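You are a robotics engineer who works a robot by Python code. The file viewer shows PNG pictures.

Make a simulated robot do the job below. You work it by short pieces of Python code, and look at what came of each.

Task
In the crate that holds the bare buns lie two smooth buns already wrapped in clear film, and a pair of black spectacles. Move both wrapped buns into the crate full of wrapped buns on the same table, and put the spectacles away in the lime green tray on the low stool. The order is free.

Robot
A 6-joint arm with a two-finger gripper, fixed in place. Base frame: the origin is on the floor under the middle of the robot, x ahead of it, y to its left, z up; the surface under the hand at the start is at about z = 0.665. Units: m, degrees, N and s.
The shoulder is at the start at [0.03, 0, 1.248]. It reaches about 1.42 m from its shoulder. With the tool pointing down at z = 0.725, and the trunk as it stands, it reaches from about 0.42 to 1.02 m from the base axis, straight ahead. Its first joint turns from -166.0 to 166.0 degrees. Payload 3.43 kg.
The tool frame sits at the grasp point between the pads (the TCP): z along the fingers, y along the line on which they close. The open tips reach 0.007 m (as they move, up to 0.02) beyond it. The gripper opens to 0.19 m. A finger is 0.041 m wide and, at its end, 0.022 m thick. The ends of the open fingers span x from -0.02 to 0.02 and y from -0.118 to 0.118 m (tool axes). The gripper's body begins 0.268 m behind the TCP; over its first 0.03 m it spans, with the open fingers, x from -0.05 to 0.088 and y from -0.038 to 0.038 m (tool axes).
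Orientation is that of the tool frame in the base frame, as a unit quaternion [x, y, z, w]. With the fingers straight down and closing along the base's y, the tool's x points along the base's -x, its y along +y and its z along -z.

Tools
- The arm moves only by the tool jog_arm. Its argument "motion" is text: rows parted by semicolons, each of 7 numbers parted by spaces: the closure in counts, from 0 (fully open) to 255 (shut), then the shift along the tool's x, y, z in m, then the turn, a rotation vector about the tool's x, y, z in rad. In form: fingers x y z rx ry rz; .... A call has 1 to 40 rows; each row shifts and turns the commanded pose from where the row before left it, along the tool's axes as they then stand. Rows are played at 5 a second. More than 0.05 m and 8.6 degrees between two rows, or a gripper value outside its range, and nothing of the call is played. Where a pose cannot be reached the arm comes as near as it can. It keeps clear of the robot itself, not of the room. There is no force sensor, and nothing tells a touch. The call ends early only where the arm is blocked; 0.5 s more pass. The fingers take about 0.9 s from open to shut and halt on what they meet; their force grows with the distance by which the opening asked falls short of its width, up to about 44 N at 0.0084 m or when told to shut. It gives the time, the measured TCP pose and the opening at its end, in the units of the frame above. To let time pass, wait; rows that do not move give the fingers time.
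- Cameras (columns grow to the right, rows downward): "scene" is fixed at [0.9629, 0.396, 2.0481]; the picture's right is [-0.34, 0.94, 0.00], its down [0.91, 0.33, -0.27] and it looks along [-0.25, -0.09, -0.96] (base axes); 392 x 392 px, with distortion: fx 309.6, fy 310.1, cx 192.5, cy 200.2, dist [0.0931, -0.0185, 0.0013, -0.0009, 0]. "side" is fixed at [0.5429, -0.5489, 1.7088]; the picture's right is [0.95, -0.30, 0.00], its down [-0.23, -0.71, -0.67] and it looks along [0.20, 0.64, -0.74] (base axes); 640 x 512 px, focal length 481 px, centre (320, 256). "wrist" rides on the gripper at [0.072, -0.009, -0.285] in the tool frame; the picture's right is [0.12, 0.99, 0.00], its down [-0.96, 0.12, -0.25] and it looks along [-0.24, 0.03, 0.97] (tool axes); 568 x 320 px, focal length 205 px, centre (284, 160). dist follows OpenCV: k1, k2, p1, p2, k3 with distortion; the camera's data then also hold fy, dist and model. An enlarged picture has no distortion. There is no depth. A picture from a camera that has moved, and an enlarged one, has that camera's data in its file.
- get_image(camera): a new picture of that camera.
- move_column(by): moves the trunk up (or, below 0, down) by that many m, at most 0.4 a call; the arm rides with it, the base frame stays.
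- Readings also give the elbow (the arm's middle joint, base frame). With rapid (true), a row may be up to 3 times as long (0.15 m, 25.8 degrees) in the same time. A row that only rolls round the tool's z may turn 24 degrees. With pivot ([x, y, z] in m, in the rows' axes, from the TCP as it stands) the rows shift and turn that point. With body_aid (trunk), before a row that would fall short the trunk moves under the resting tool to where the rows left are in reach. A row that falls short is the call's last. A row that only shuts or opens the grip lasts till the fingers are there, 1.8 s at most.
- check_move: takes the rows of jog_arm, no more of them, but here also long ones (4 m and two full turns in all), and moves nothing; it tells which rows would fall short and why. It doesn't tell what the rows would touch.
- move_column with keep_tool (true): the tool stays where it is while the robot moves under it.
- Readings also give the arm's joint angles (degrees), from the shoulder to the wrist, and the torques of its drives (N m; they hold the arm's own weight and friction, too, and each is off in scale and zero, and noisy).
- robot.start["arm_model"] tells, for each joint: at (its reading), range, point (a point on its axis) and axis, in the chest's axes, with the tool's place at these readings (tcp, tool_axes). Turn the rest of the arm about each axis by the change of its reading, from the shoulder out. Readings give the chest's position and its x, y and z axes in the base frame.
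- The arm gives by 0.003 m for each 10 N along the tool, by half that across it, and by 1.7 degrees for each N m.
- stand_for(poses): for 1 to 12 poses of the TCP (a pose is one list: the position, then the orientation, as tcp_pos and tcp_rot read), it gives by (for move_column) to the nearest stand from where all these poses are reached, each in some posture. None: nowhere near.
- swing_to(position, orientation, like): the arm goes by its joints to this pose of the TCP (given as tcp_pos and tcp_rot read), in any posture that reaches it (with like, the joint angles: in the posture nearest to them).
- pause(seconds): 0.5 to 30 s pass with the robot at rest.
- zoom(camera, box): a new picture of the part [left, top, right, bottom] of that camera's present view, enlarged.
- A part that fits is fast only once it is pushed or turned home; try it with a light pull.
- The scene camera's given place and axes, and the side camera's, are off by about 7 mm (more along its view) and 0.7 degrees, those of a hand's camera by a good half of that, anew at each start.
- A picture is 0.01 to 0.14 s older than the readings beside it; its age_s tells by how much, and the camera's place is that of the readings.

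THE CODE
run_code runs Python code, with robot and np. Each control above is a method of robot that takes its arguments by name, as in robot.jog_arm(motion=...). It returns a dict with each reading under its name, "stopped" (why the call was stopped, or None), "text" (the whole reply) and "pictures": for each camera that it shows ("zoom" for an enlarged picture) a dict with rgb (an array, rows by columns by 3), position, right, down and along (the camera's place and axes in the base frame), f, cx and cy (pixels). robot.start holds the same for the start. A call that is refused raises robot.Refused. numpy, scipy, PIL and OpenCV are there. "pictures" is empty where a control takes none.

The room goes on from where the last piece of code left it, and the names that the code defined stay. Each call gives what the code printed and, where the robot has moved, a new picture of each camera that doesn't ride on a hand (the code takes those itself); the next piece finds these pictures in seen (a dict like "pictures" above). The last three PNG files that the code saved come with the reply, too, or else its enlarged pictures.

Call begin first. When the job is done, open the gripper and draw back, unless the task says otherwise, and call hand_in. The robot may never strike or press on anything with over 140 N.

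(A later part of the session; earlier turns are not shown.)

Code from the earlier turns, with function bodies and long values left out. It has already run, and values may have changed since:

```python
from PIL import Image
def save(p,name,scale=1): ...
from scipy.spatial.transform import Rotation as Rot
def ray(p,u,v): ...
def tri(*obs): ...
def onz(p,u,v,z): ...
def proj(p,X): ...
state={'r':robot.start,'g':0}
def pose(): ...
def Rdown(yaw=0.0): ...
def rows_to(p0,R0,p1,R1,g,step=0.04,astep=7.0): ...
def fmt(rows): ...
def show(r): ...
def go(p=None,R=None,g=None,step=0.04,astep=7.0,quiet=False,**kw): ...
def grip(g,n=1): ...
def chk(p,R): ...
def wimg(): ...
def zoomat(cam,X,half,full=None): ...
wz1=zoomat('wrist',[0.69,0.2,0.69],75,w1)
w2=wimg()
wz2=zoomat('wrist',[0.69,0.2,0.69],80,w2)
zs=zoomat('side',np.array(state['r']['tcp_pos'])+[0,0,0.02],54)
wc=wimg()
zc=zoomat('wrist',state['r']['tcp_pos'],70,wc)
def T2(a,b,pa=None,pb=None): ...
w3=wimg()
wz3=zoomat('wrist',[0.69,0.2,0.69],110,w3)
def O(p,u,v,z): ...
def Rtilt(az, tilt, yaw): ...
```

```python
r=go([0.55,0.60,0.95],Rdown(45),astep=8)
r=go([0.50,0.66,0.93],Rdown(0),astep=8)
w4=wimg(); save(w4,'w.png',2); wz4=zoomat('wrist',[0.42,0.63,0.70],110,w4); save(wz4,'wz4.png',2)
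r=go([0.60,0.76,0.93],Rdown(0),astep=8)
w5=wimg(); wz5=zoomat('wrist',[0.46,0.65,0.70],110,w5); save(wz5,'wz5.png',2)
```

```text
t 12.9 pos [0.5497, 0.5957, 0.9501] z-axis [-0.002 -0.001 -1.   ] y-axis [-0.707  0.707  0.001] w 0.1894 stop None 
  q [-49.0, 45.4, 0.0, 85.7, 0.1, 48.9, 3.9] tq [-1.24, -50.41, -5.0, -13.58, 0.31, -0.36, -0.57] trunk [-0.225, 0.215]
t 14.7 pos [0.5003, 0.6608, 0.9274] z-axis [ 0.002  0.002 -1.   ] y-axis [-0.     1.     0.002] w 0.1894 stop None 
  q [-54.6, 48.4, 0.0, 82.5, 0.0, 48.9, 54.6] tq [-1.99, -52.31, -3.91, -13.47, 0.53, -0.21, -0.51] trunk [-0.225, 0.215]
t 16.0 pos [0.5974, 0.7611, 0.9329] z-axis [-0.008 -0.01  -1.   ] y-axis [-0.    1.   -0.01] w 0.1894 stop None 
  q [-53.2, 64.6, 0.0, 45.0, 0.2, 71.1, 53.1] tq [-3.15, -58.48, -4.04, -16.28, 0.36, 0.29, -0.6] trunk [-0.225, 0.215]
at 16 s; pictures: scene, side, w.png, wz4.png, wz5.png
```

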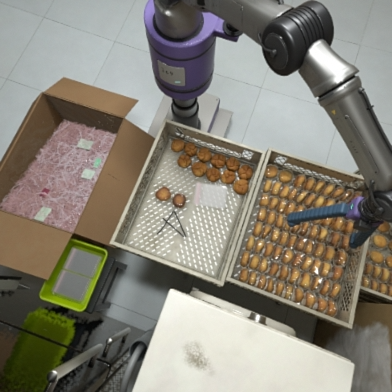

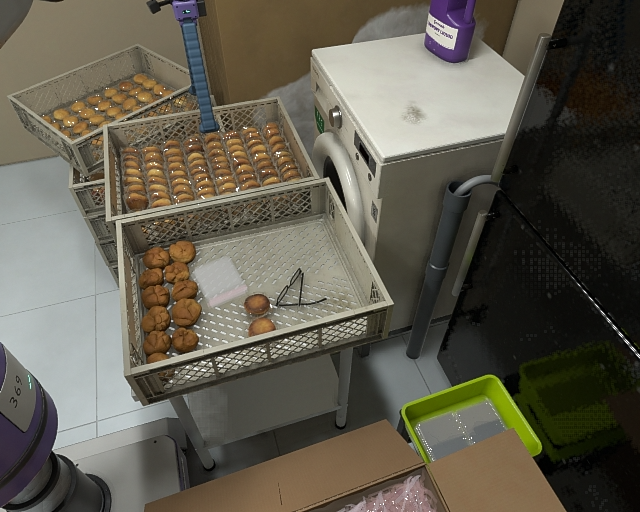

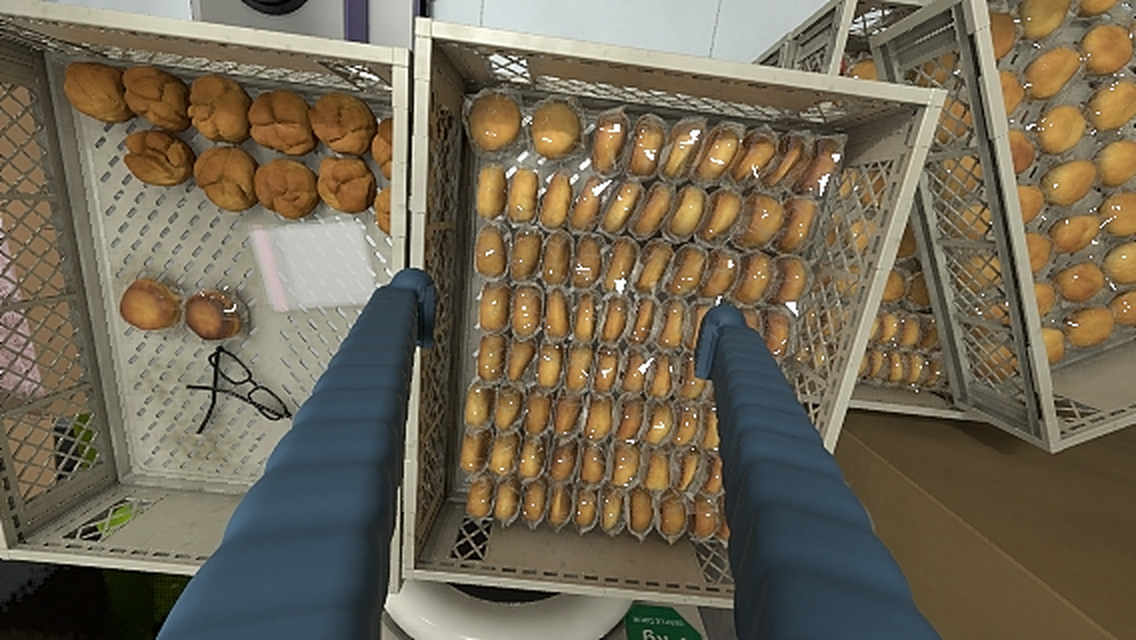

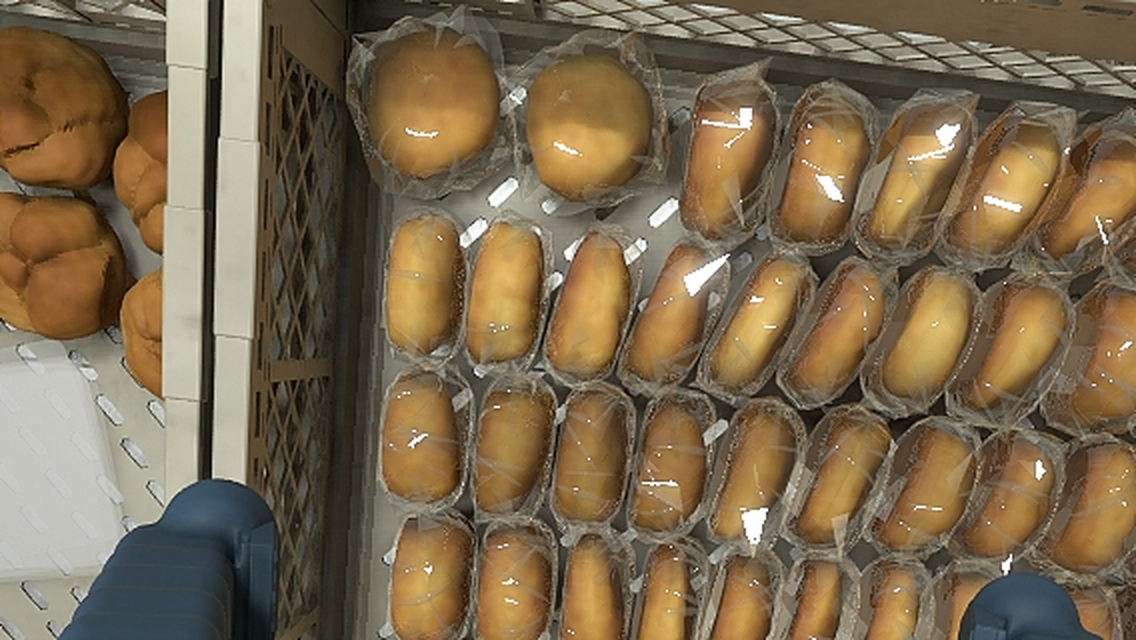

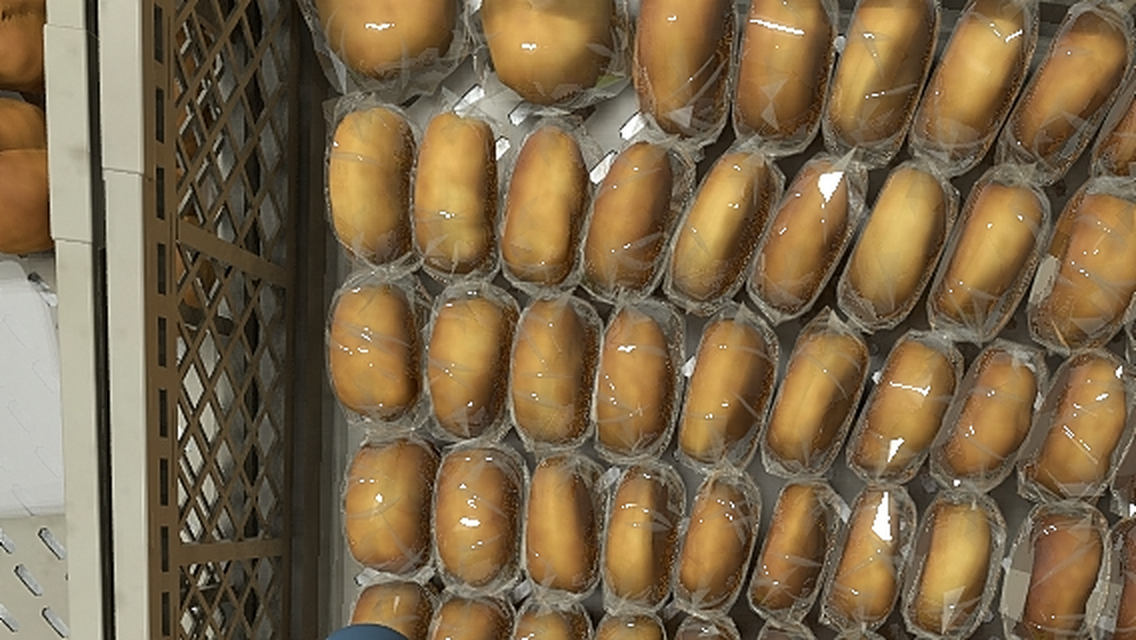

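```python
for a,b in [((422,134),(381,26)),((565,150),(537,46)),((418,439),(377,349)),((660,483),(627,349)),((752,302),(722,211)),((499,328),(452,213)),((517,584),(469,522)),((425,570),(380,497)),((752,520),(0,0))][:-1]:
    print(a,T2(a,b,wz4,wz5))
for a,b in [((425,285),(372,185)),((506,292),(455,192)),((592,302),(544,208)),((420,440),(375,353)),((513,447),(468,362)),((590,453),(551,371)),((668,465),(636,377)),((750,473),(729,387)),((839,481),(818,402)),((926,490),(907,406)),((925,340),(897,241))]:
    print(a,T2(a,b,wz4,wz5))
```

```text
(422, 134) (array([0.3429, 0.5512, 0.6813]), [0.0007, 0.0007])
(565, 150) (array([0.3394, 0.6178, 0.6696]), [0.0017, 0.0017])
(418, 439) (array([0.4813, 0.5627, 0.7042]), [0.0, 0.0])
(660, 483) (array([0.478 , 0.6809, 0.7609]), [0.0055, 0.0055])
(752, 302) (array([0.4004, 0.7129, 0.6862]), [0.001, 0.001])
(499, 328) (array([0.4251, 0.5995, 0.7239]), [0.0012, 0.0012])
(517, 584) (array([0.5499, 0.613 , 0.7064]), [0.0052, 0.0052])
(425, 570) (array([0.5454, 0.5697, 0.7086]), [0.0024, 0.0024])
(425, 285) (array([0.4121, 0.56  , 0.7055]), [0.0016, 0.0016])
(506, 292) (array([0.411 , 0.5974, 0.7074]), [0.0018, 0.0018])
(592, 302) (array([0.4112, 0.6363, 0.7028]), [0.0026, 0.0026])
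(420, 440) (array([0.4825, 0.563 , 0.7049]), [0.0012, 0.0012])
(513, 447) (array([0.4809, 0.6069, 0.7073]), [0.002, 0.002])
(590, 453) (array([0.4799, 0.6435, 0.7017]), [0.0019, 0.0019])
(668, 465) (array([0.4795, 0.6823, 0.7063]), [0.0002, 0.0002])
(750, 473) (array([0.4788, 0.7238, 0.6975]), [0.0009, 0.0009])
(839, 481) (array([0.4791, 0.7672, 0.6939]), [0.0007, 0.0007])
(926, 490) (array([0.4772, 0.8078, 0.7037]), [0.0003, 0.0003])
(925, 340) (array([0.4085, 0.7929, 0.7066]), [0.0007, 0.0007])
at 16 s; pictures: none, as the robot has not moved
```

```python
r=go([0.60,0.45,0.94],Rdown(45),g=112,astep=8)
r=go([0.603,0.124,0.90],Rdown(90),astep=8)
r=go([0.603,0.124,0.77],Rdown(90),step=0.025)
w6=wimg(); wz6=zoomat('wrist',[0.603,0.124,0.70],100,w6); save(wz6,'wz.png',2)
zs=zoomat('side',[0.603,0.14,0.72],70); save(zs,'zs.png',1)
print(proj(wz6,[0.603,0.124,0.685])*2)
```

```text
t 18.1 pos [0.6017, 0.4471, 0.939] z-axis [-0.001  0.019 -1.   ] y-axis [-0.711  0.703  0.014] w 0.1059 stop None 
  q [-37.6, 40.5, 0.0, 98.8, 1.4, 40.0, -8.7] tq [-1.87, -45.8, -3.44, -11.16, 0.5, -0.7, -0.61] trunk [-0.225, 0.215]
t 20.4 pos [0.5998, 0.1252, 0.9] z-axis [ 0.004 -0.007 -1.   ] y-axis [-1.     0.003 -0.004] w 0.1059 stop None 
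  q [-12.6, 34.9, 0.0, 120.7, -1.1, 24.2, -76.2] tq [-2.23, -40.95, -2.96, -8.38, 0.9, -0.24, -1.0] trunk [-0.225, 0.215]
t 22.0 pos [0.6047, 0.1239, 0.7692] z-axis [ 0.003 -0.    -1.   ] y-axis [-1.     0.007 -0.003] w 0.1059 stop None 
  q [-12.3, 47.9, 0.0, 120.0, -0.8, 12.0, -76.6] tq [-2.03, -42.91, -4.88, -6.64, 0.54, -0.25, -0.63] trunk [-0.225, 0.215]
[568.5700343  313.24776279]
at 22 s; pictures: scene, side, wz.png, zs.png
```

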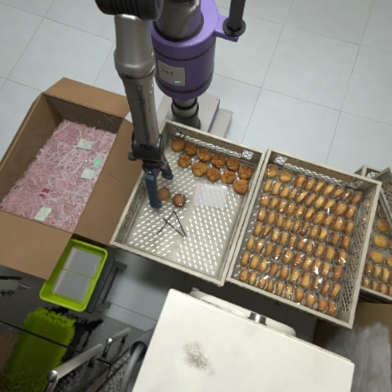

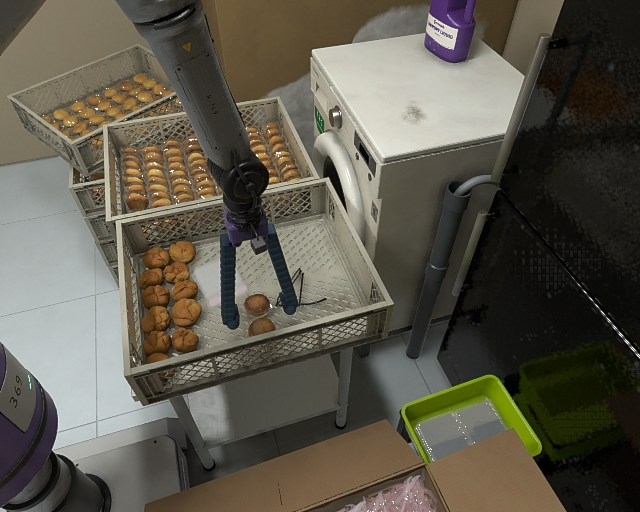

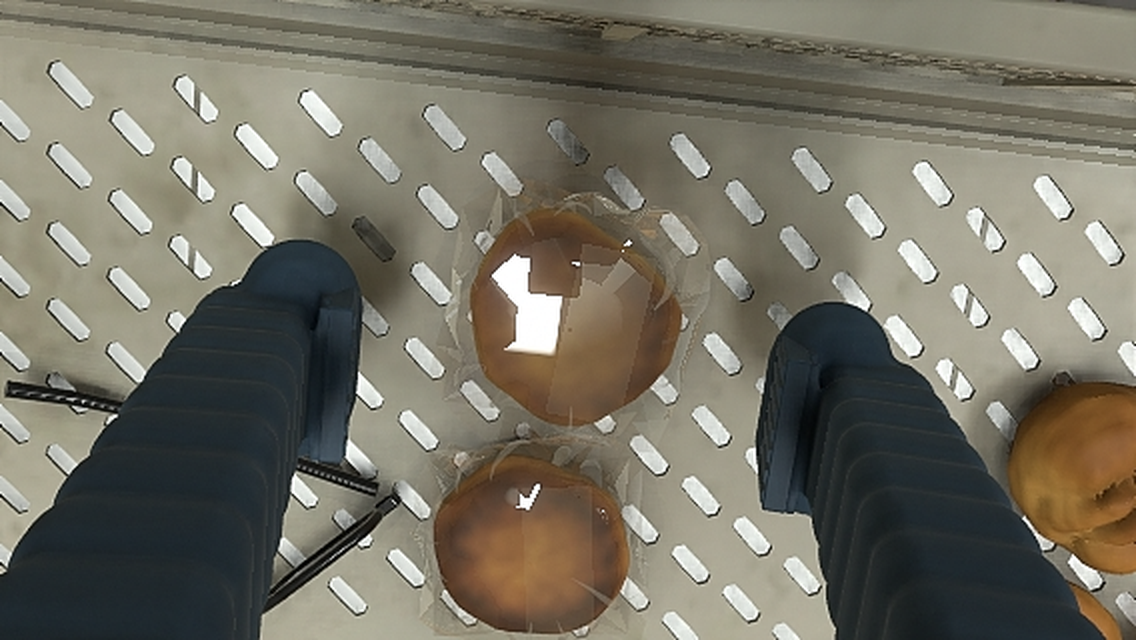

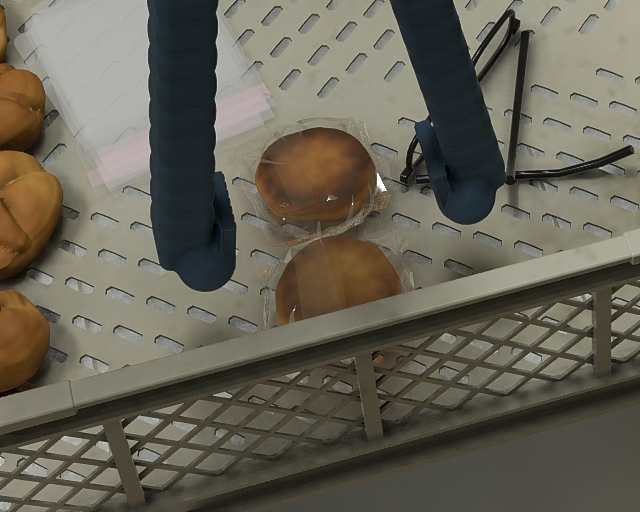

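```python
p,R=pose()
print(proj(wz6,p)*2, O(wz6,576,318,0.685))
r=go([0.602,0.124,0.72],Rdown(90),step=0.02)
r=go([0.602,0.124,0.693],Rdown(90),step=0.01)
w7=wimg(); wz7=zoomat('wrist',[0.603,0.124,0.69],100,w7); save(wz7,'wz.png',2)
zs=zoomat('side',[0.603,0.14,0.70],54); save(zs,'zs.png',1)
```

```text
[562.76813205 376.78408521] [0.6005 0.1252 0.685 ]
t 23.0 pos [0.6043, 0.1291, 0.7205] z-axis [-0.003 -0.003 -1.   ] y-axis [-1.    -0.003  0.003] w 0.1059 stop None 
  q [-12.7, 52.8, 0.0, 118.8, -1.3, 8.5, -76.3] tq [-2.02, -46.58, -4.02, -6.55, 0.74, -0.29, -0.49] trunk [-0.225, 0.215]
t 24.0 pos [0.6001, 0.1198, 0.6934] z-axis [-0.003 -0.003 -1.   ] y-axis [-1.    -0.003  0.003] w 0.1059 stop None 
  q [-12.0, 55.5, 0.0, 118.8, -1.5, 5.8, -76.7] tq [-1.77, -47.27, -5.57, -6.15, 0.3, -0.39, -0.58] trunk [-0.225, 0.215]
at 24 s; pictures: scene, side, wz.png, zs.png
```

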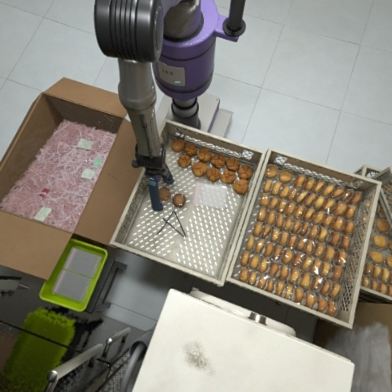

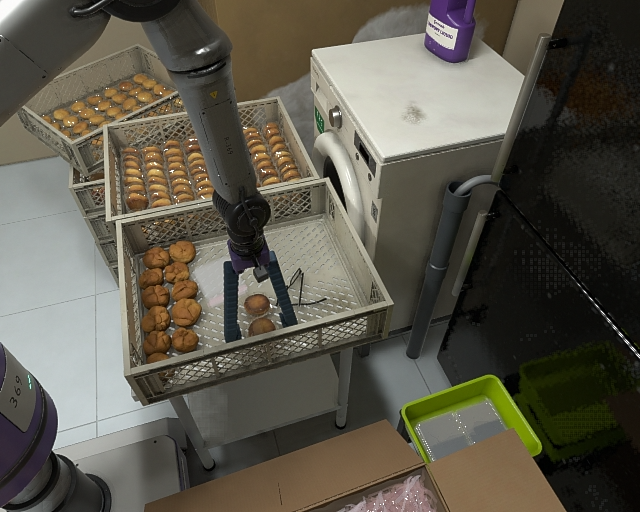

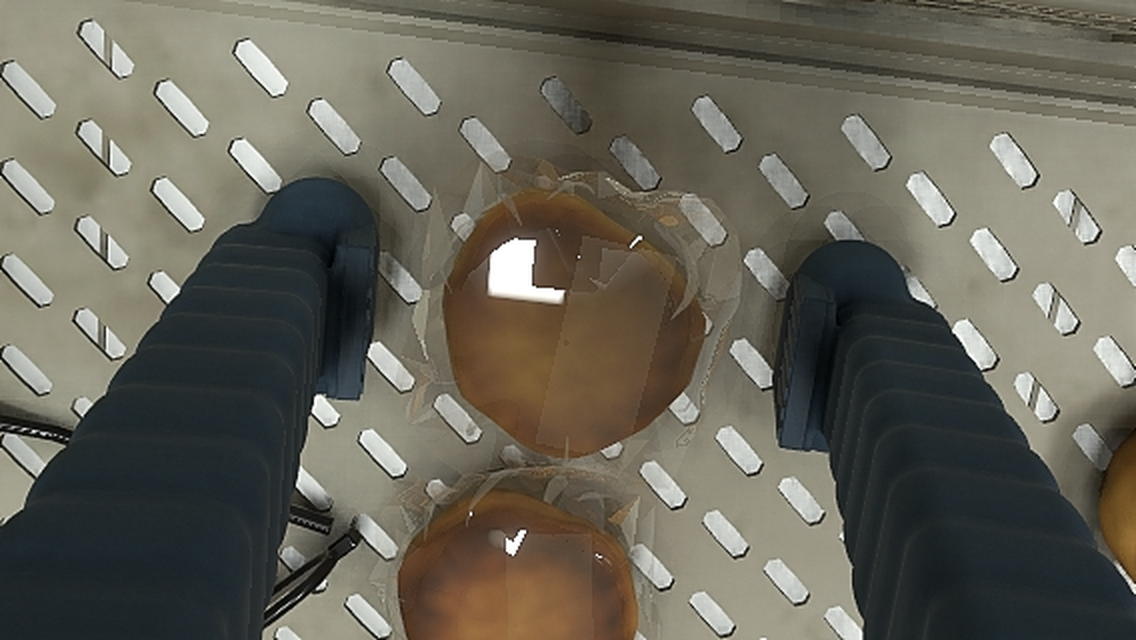

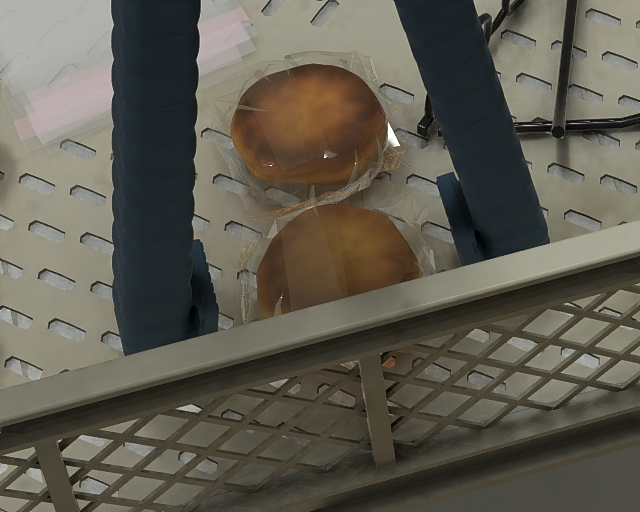

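```python
def W(c): return 0.1894-(0.1894-0.1059)*c/112
for c in (145,153,160,166):
    r=robot.jog_arm(motion=fmt([[c,0,0,0,0,0,0]]*2)); state['r']=r; state['g']=c
    print(c,round(W(c),4),r['grip_width'],r['tcp_pos'])
    if r['grip_width']-W(c)>0.0025: break
w7=wimg(); wz7=zoomat('wrist',[0.603,0.124,0.69],100,w7); save(wz7,'wz.png',2)
```

```text
145 0.0813 0.0819 [0.5999, 0.1196, 0.6935]
153 0.0753 0.076 [0.6015, 0.1199, 0.6925]
160 0.0701 0.0704 [0.6004, 0.1201, 0.6926]
166 0.0656 0.066 [0.6001, 0.1198, 0.6924]
at 27 s; pictures: scene, side, wz.png
```

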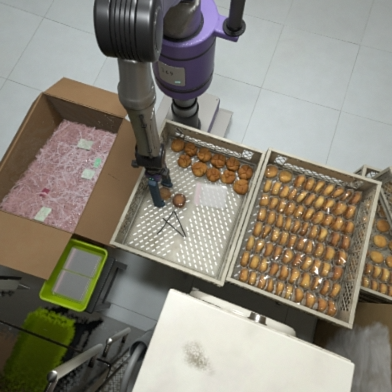

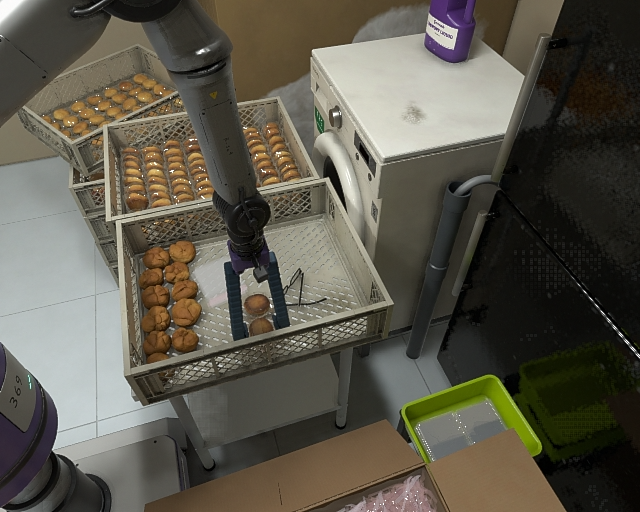

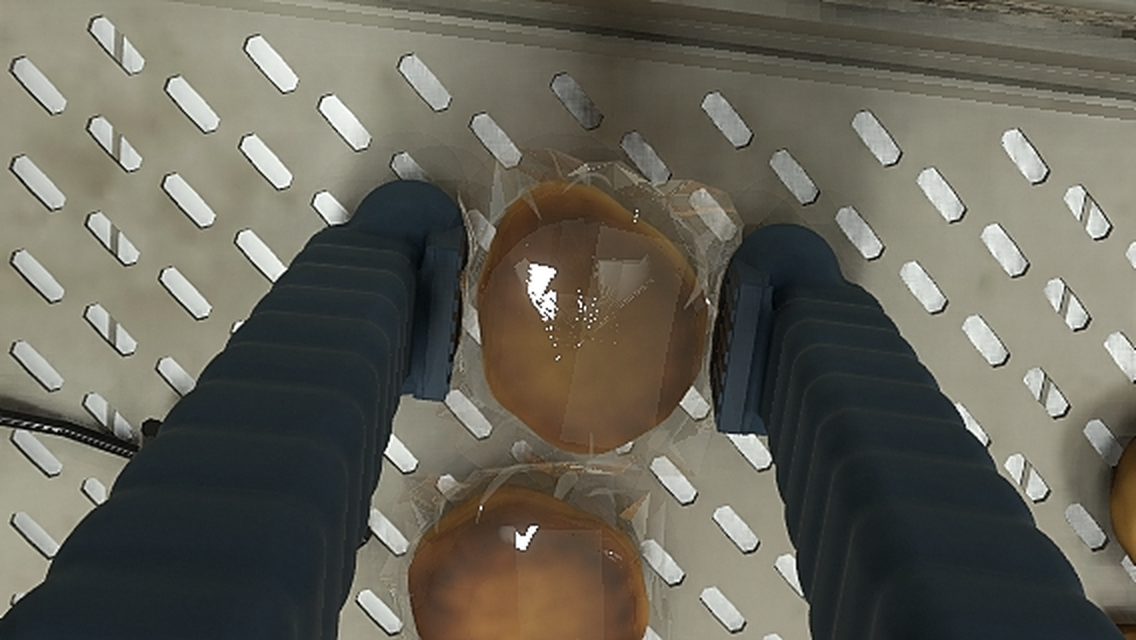

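```python
def rel(d,n=1,g=None,quiet=False,rv=(0,0,0)):
    p0,R0=pose(); g=state['g'] if g is None else g
    rows=rows_to(p0,R0,p0+np.array(d,float),Rot.from_rotvec(np.radians(rv))*R0,g,step=max(1e-6,np.linalg.norm(d)/n*1.0001))
    r=robot.jog_arm(motion=fmt(rows)); state['r']=r; state['g']=g
    if not quiet: show(r)
    return r
rel([0,0,0.04],4)
w7=wimg(); wz7=zoomat('wrist',pose()[0],100,w7); save(wz7,'wz.png',2)
zs=zoomat('side',[0.603,0.14,0.72],54); save(zs,'zs.png',1)
```

```text
t 28.9 pos [0.603, 0.1197, 0.7312] z-axis [-0.001 -0.001 -1.   ] y-axis [-1.    -0.003  0.001] w 0.0667 stop None 
  q [-11.9, 51.6, 0.0, 119.8, -0.4, 8.6, -77.9] tq [-2.3, -44.69, -4.43, -6.59, 0.42, -0.46, -0.7] trunk [-0.225, 0.215]
at 29 s; pictures: scene, side, wz.png, zs.png
```

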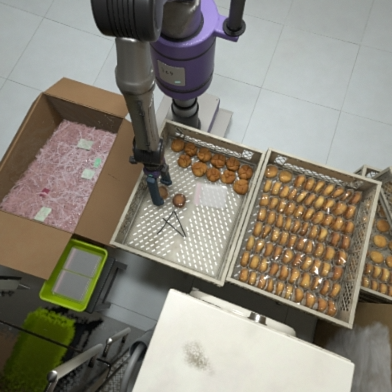

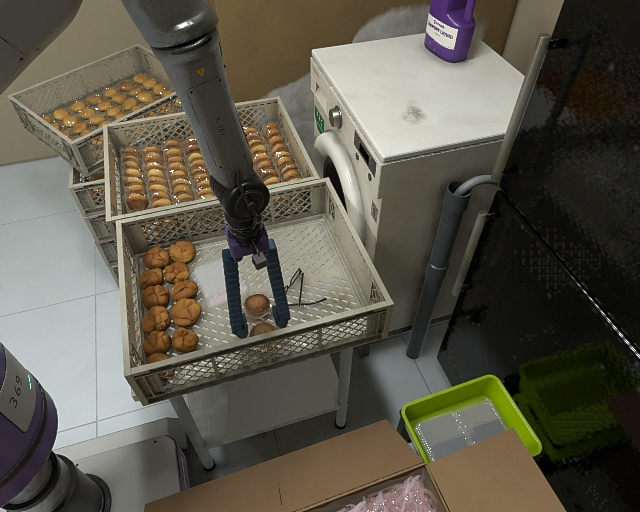

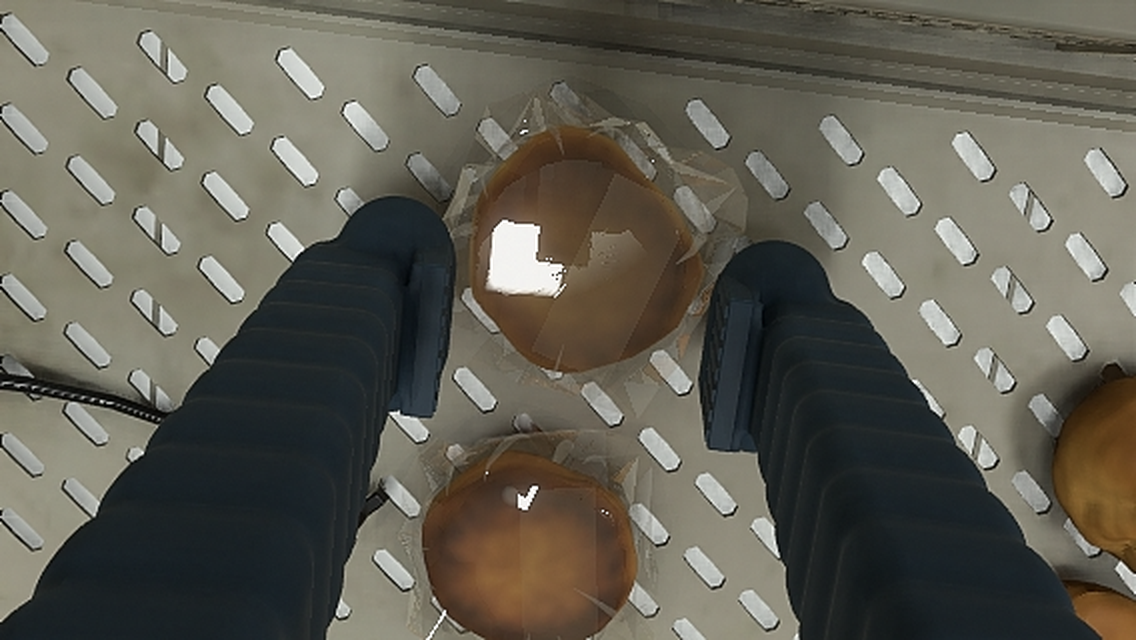

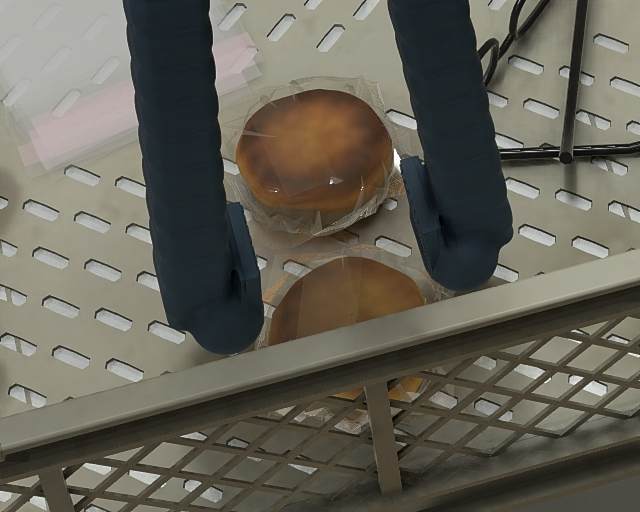

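```python
from scipy import ndimage as ndi
from scipy.optimize import least_squares
from scipy.spatial import cKDTree
def slots(p):
    a=np.asarray(p['rgb']).astype(float); g=a.mean(2)
    bg=ndi.median_filter(g,size=25)
    m=(g-bg>22)&(a[...,2]>a[...,0]-6)
    lab,n=ndi.label(m); out=[]
    for i,sl in enumerate(ndi.find_objects(lab)):
        ys,xs=np.nonzero(lab[sl]==i+1); ys=ys+sl[0].start; xs=xs+sl[1].start
        if xs.min()<2 or ys.min()<2 or xs.max()>a.shape[1]-3 or ys.max()>a.shape[0]-3 or len(xs)<15: continue
        u,v=xs.mean()+0.5,ys.mean()+0.5
        X=onz(p,u,v,0.667); d=(X-p['position'])@p['along']; area=len(xs)*(d/p['f'])**2*1e6
        if 70<area<150 and 0.52<X[0]<0.85 and 0.06<X[1]<0.44: out.append((u,v,area))
    return np.array(out)
views=[wz1,wz2,wz3,wz6,wz7]
SL=[slots(p) for p in views]; print([len(s) for s in SL],[np.median(s[:,2]).round(0) for s in SL])
def corr(p,x):
    q=dict(p); M=np.c_[p['right'],p['down'],p['along']]
    M2=M@Rot.from_rotvec(x[:3]).as_matrix()
    q['right'],q['down'],q['along']=M2.T; q['position']=p['position']+M@x[3:6]; return q
def back(p,s,z):
    d=np.outer((s[:,0]-p['cx'])/p['f'],p['right'])+np.outer((s[:,1]-p['cy'])/p['f'],p['down'])+p['along']
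    return (p['position']+d*((z-p['position'][2])/d[:,2])[:,None])[:,:2]
P0=[back(p,s,0.667) for p,s in zip(views,SL)]
pairs=[]
for i in range(len(views)):
    for j in range(i+1,len(views)):
        d,k=cKDTree(P0[j]).query(P0[i]); ok=d<0.007
        pairs.append((i,j,np.nonzero(ok)[0],k[ok])); print(i,j,ok.sum(),(P0[j][k[ok]]-P0[i][ok]).mean(0).round(4) if ok.any() else '')
def res(x):
    P=[back(corr(p,x),s,x[6]) for p,s in zip(views,SL)]
    r=[((P[i][a]-P[j][b])/0.001/np.sqrt(10)).ravel() for i,j,a,b in pairs]
    return np.concatenate(r+[x[:3]/0.005,x[3:6]/0.003])
sol=least_squares(res,np.r_[np.zeros(6),0.667],loss='soft_l1'); print(sol.x.round(4), np.sqrt(np.mean(res(sol.x)[:-6]**2)*10))
print(O(wz7,585,248,0.685),O(corr(wz7,sol.x),585,248,0.685))
```

```text
[43, 58, 61, 24, 20] [np.float64(74.0), np.float64(82.0), np.float64(78.0), np.float64(77.0), np.float64(79.0)]
0 1 36 [0.0014 0.    ]
0 2 26 [-0.0023  0.0013]
0 3 7 [-0.0035  0.0011]
0 4 9 [-0.0043  0.0006]
1 2 30 [-0.0036  0.001 ]
1 3 10 [-0.0049  0.0006]
1 4 11 [-0.0056  0.0002]
2 3 22 [-0.0011 -0.0004]
2 4 18 [-0.0018 -0.0009]
3 4 13 [-0.0007 -0.0005]
[ 2.000e-04 -6.000e-04  6.600e-03 -5.000e-04 -2.300e-03 -5.000e-04
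  6.633e-01] 0.300640389740351
[0.6004 0.1086 0.685 ] [0.6013 0.1062 0.685 ]
at 29 s; pictures: none, as the robot has not moved
```

```python
CAL=sol.x.copy()
def OC(p,u,v,z): return onz(corr(p,CAL),u/2,v/2,z)
grip(112)
go([0.601,0.1075,0.725],Rdown(90),step=0.01)
p,_=pose(); rel([0,0,0.689-p[2]],4)
w7=wimg(); wz7=zoomat('wrist',pose()[0],100,w7); save(wz7,'wz.png',2)
print(proj(corr(wz7,CAL),pose()[0])*2)
```

```text
t 29.7 pos [0.6012, 0.121, 0.7328] z-axis [-0.001 -0.001 -1.   ] y-axis [-1.    -0.003  0.001] w 0.1068 stop None 
  q [-11.9, 51.5, 0.0, 119.8, -0.3, 8.8, -78.0] tq [-1.18, -46.86, -3.07, -5.17, 0.43, -0.22, -0.6] trunk [-0.225, 0.215]
t 30.6 pos [0.5992, 0.1063, 0.7259] z-axis [-0.003 -0.    -1.   ] y-axis [-1.    -0.004  0.003] w 0.1068 stop None 
  q [-10.6, 52.1, 0.0, 120.2, 0.1, 7.7, -79.7] tq [-1.93, -44.67, -3.09, -5.19, 0.72, -0.24, -0.66] trunk [-0.225, 0.215]
t 31.9 pos [0.5996, 0.1048, 0.6886] z-axis [-0.001 -0.001 -1.   ] y-axis [-1.    -0.004  0.001] w 0.1068 stop None 
  q [-10.5, 56.0, 0.0, 119.2, -0.6, 4.8, -79.1] tq [-1.93, -46.82, -4.23, -5.09, 0.39, -0.3, -0.64] trunk [-0.225, 0.215]
[574.12132102 333.08037249]
at 32 s; pictures: scene, side, wz.png
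```

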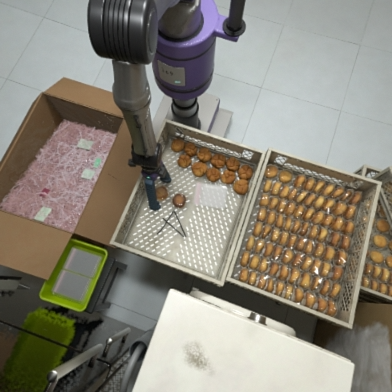

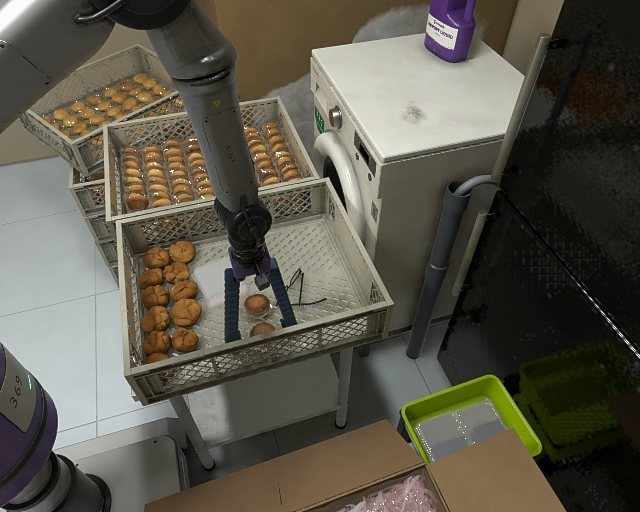

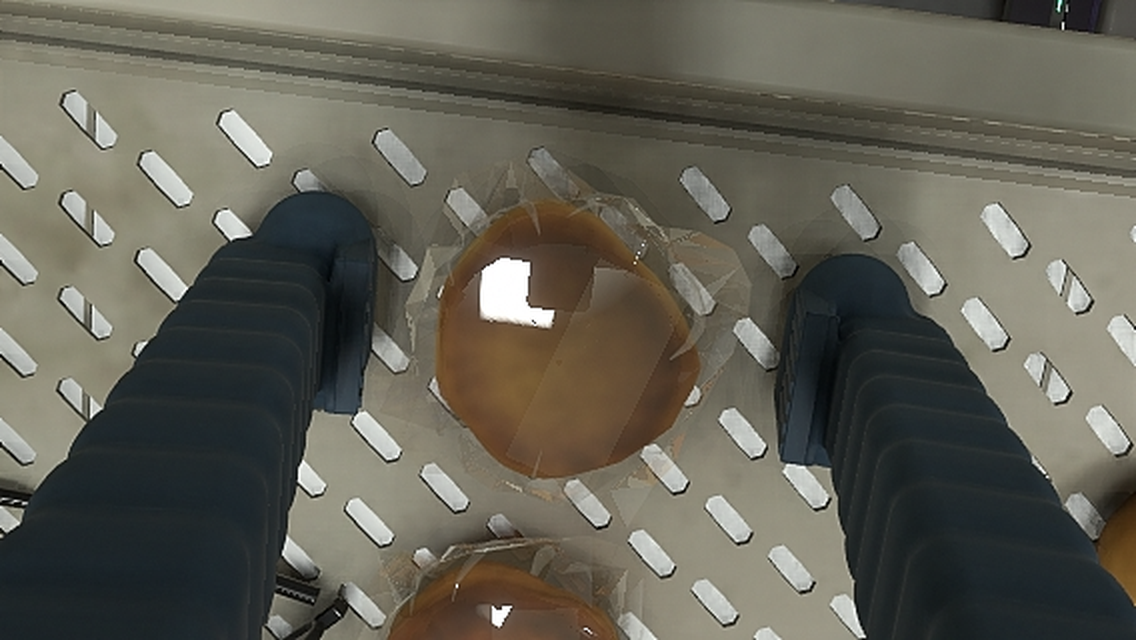

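```python
for c in (158,170,176,182):
    r=robot.jog_arm(motion=fmt([[c,0,0,0,0,0,0]]*2)); state['r']=r; state['g']=c
    print(c,round(W(c),4),r['grip_width'],r['tcp_pos'])
    if r['grip_width']-W(c)>0.0025: break
w7=wimg(); wz7=zoomat('wrist',pose()[0],100,w7); save(wz7,'wz.png',2)
rel([0,0,0.02],4)
w7=wimg(); wz8=zoomat('wrist',pose()[0],100,w7); save(wz8,'wz2.png',2)
```

```text
158 0.0716 0.0721 [0.5996, 0.1061, 0.687]
170 0.0627 0.0626 [0.5992, 0.1058, 0.6873]
176 0.0582 0.0596 [0.6013, 0.1053, 0.6875]
182 0.0537 0.0545 [0.6011, 0.105, 0.6876]
t 36.2 pos [0.5993, 0.1046, 0.708] z-axis [-0.003 -0.    -1.   ] y-axis [-1.    -0.004  0.003] w 0.0545 stop None 
  q [-10.6, 53.9, 0.0, 119.8, -0.3, 6.3, -79.3] tq [-3.89, -46.11, -3.19, -4.81, 0.33, -0.07, -0.56] trunk [-0.225, 0.215]
at 36 s; pictures: scene, side, wz.png, wz2.png
```

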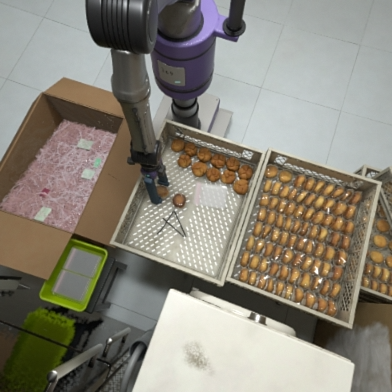

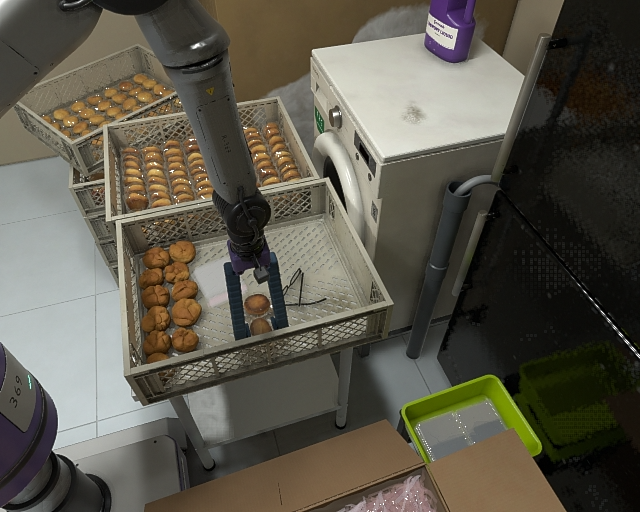

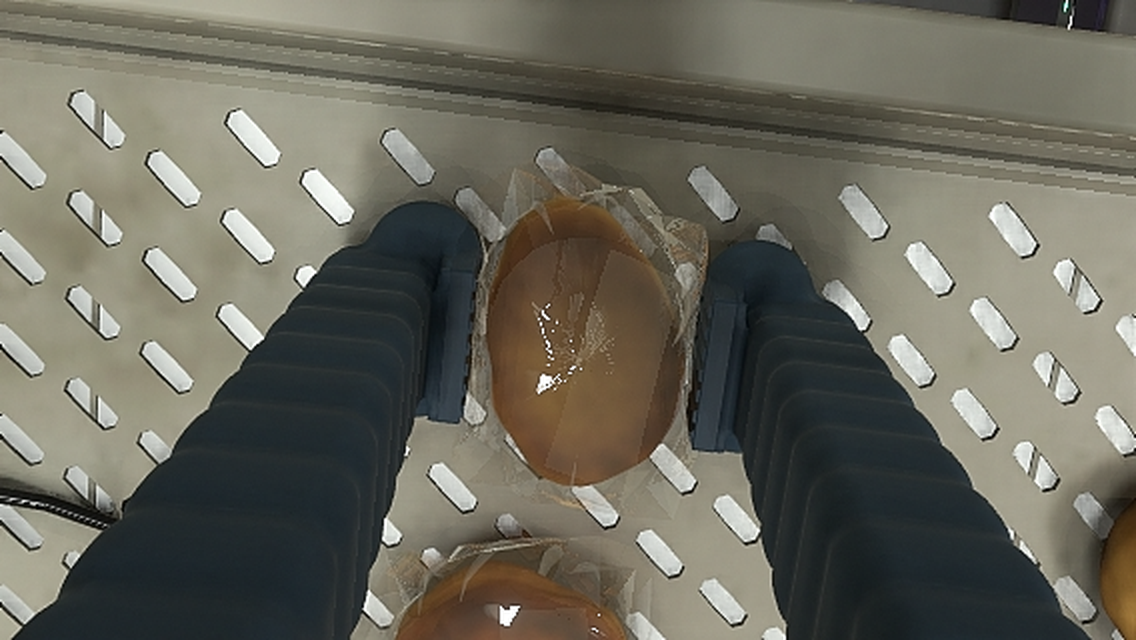

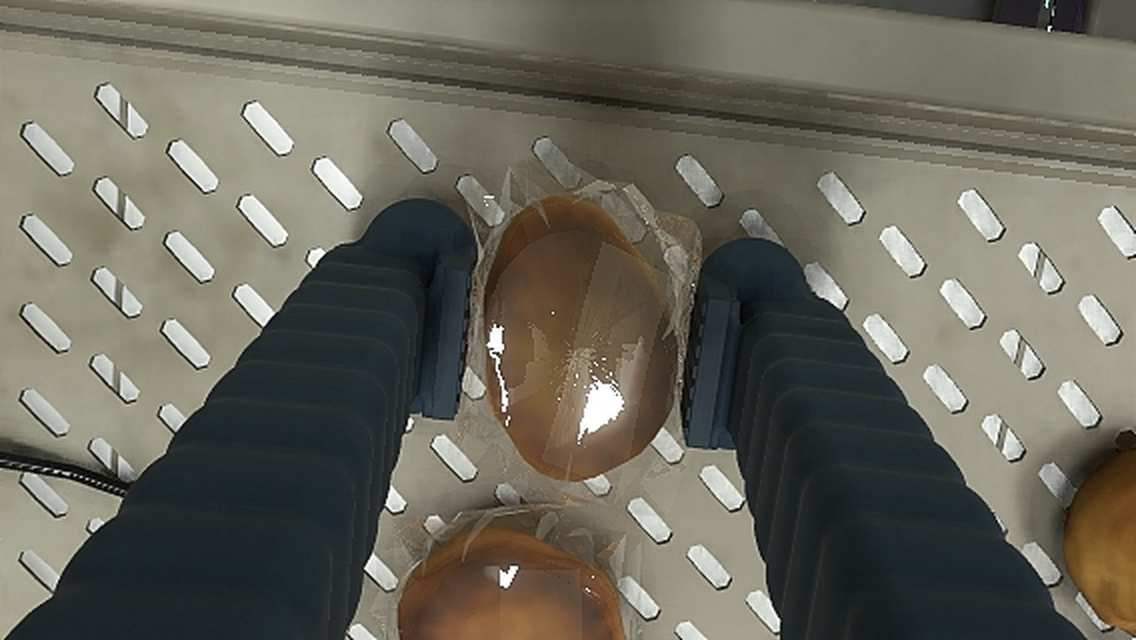

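```python
rel([0,0.02,0.06],4)
w7=wimg(); wz7=zoomat('wrist',pose()[0],100,w7); save(wz7,'wz.png',1)
go([0.60,0.17,0.89],Rdown(90),step=0.02)
w7=wimg(); wz8=zoomat('wrist',pose()[0],100,w7); save(wz8,'wz2.png',1)
zs=zoomat('side',pose()[0],54); save(zs,'zs.png',1)
```

```text
t 37.5 pos [0.601, 0.1273, 0.7705] z-axis [-0.001 -0.001 -1.   ] y-axis [-1.    -0.004  0.001] w 0.0545 stop None 
  q [-12.6, 47.8, 0.0, 120.5, -0.5, 11.7, -77.1] tq [-3.29, -44.96, -3.71, -6.21, 0.47, -0.44, -0.24] trunk [-0.225, 0.215]
t 39.6 pos [0.5983, 0.1676, 0.8885] z-axis [ 0.     0.003 -1.   ] y-axis [-1.     0.008  0.   ] w 0.0545 stop None 
  q [-16.4, 36.4, 0.0, 119.4, 0.4, 24.0, -73.6] tq [-3.19, -40.61, -4.09, -8.88, 0.05, -0.33, -0.37] trunk [-0.225, 0.215]
at 40 s; pictures: scene, side, wz.png, wz2.png, zs.png
```

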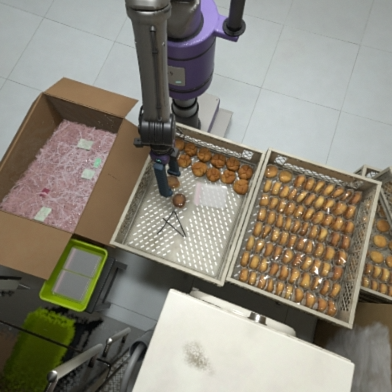

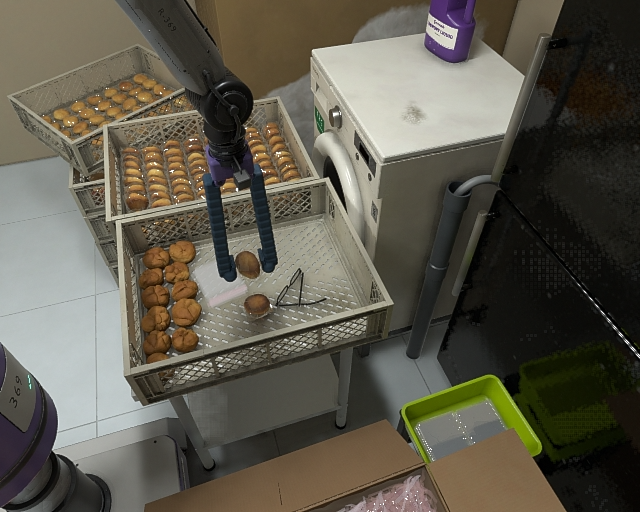

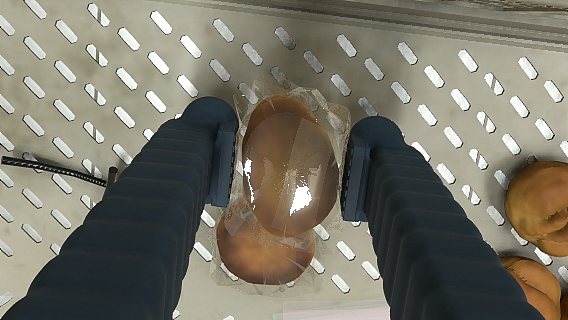

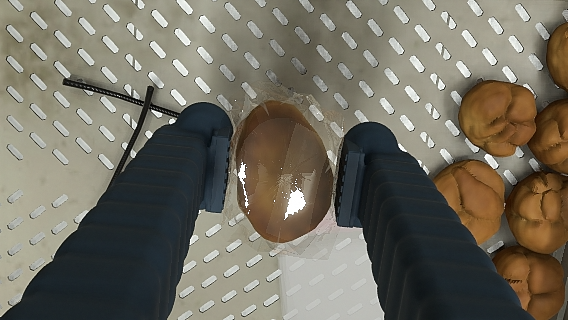

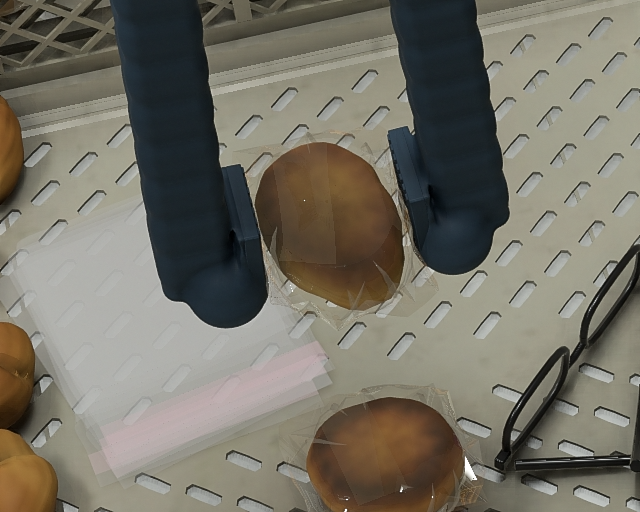

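```python
go([0.513,0.68,0.89],Rdown(90),step=0.03)
go([0.513,0.68,0.785],Rdown(90),step=0.02)
w7=wimg(); wz8=zoomat('wrist',pose()[0],100,w7); save(wz8,'wz2.png',2)
zs=zoomat('side',pose()[0],54); save(zs,'zs.png',1)
```

```text
t 43.7 pos [0.5117, 0.6784, 0.8899] z-axis [ 0.006 -0.006 -1.   ] y-axis [-1.    -0.003 -0.006] w 0.0545 stop None 
  q [-54.9, 52.6, 0.0, 78.9, -0.5, 48.5, -34.9] tq [-4.63, -54.37, -4.04, -13.04, 0.47, 0.06, -0.45] trunk [-0.225, 0.215]
t 45.5 pos [0.5131, 0.684, 0.785] z-axis [-0.003  0.006 -1.   ] y-axis [-1.    -0.003  0.003] w 0.0545 stop None 
  q [-54.6, 60.1, 0.0, 78.2, 0.5, 41.6, -35.9] tq [-3.15, -55.96, -2.71, -12.12, 0.65, -0.04, -0.51] trunk [-0.225, 0.215]
at 45 s; pictures: scene, side, wz2.png, zs.png
```

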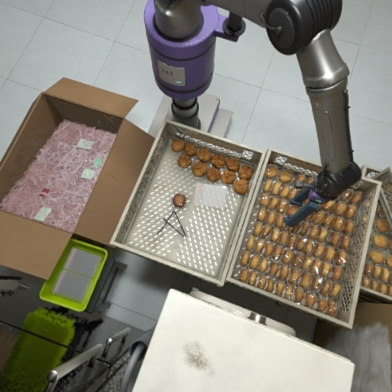

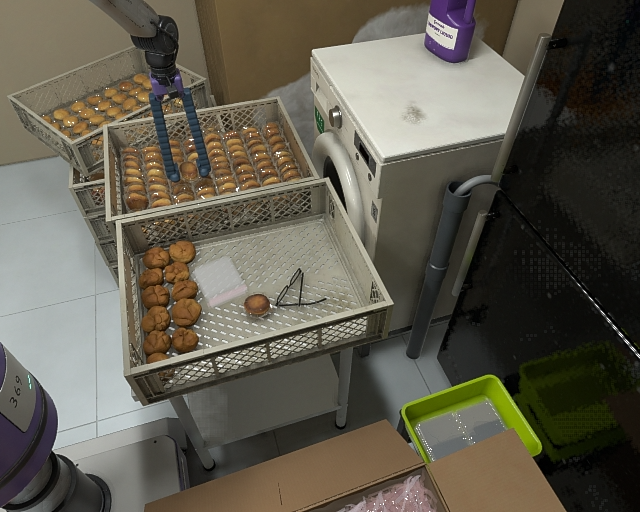

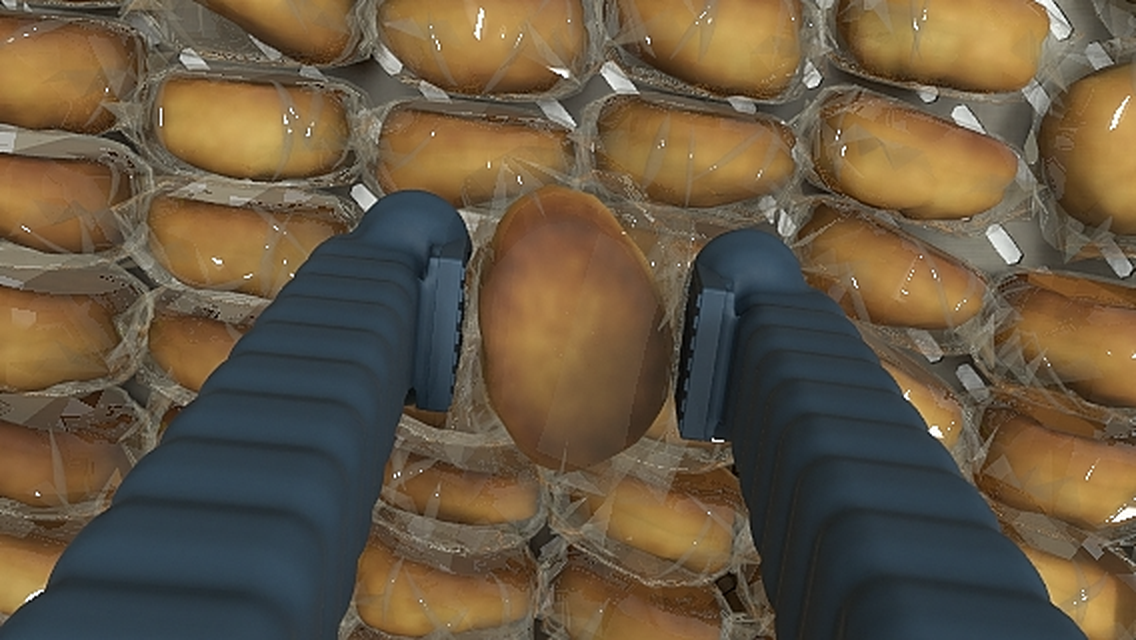

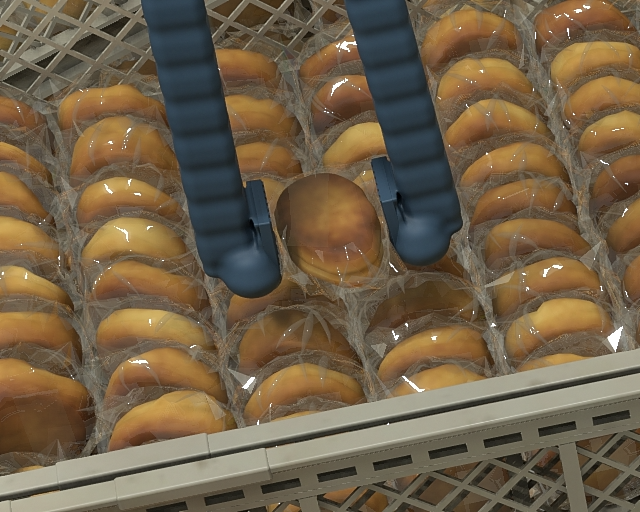

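```python
ims=[]
for dz in (0.015,0.006,0.004):
    rel([0,0,-dz],2)
    a=robot.zoom(camera='wrist',box=[214,115,354,205])['pictures']['zoom']
    b=robot.zoom(camera='side',box=[145,135,235,207])['pictures']['zoom']
    ia=Image.fromarray(a['rgb']).resize((560,360)); ib=Image.fromarray(b['rgb']).resize((560,448))
    im=Image.new('RGB',(560,808)); im.paste(ia,(0,0)); im.paste(ib,(0,360)); ims.append(np.asarray(im))
Image.fromarray(np.hstack(ims)).save('seq.png')
```

```text
t 46.2 pos [0.5127, 0.6832, 0.7698] z-axis [-0.003  0.006 -1.   ] y-axis [-1.    -0.003  0.003] w 0.0545 stop None 
  q [-54.6, 61.1, 0.0, 78.4, 0.5, 40.3, -35.9] tq [-1.71, -57.4, -5.29, -12.19, 0.48, -0.36, -0.69] trunk [-0.225, 0.215]
t 46.9 pos [0.5133, 0.6825, 0.7621] z-axis [-0.003  0.006 -1.   ] y-axis [-1.    -0.003  0.003] w 0.0545 stop None 
  q [-54.5, 61.6, 0.0, 78.1, 0.5, 40.0, -36.0] tq [-2.79, -57.85, -3.07, -12.98, 0.81, -0.49, -0.66] trunk [-0.225, 0.215]
t 47.7 pos [0.5125, 0.6853, 0.7582] z-axis [-0.003  0.006 -1.   ] y-axis [-1.    -0.003  0.003] w 0.0545 stop None 
  q [-54.7, 61.9, 0.0, 78.1, 0.5, 39.8, -35.8] tq [-2.09, -58.54, -3.94, -12.23, 0.62, -0.08, -0.33] trunk [-0.225, 0.215]
at 48 s; pictures: scene, side, seq.png
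```

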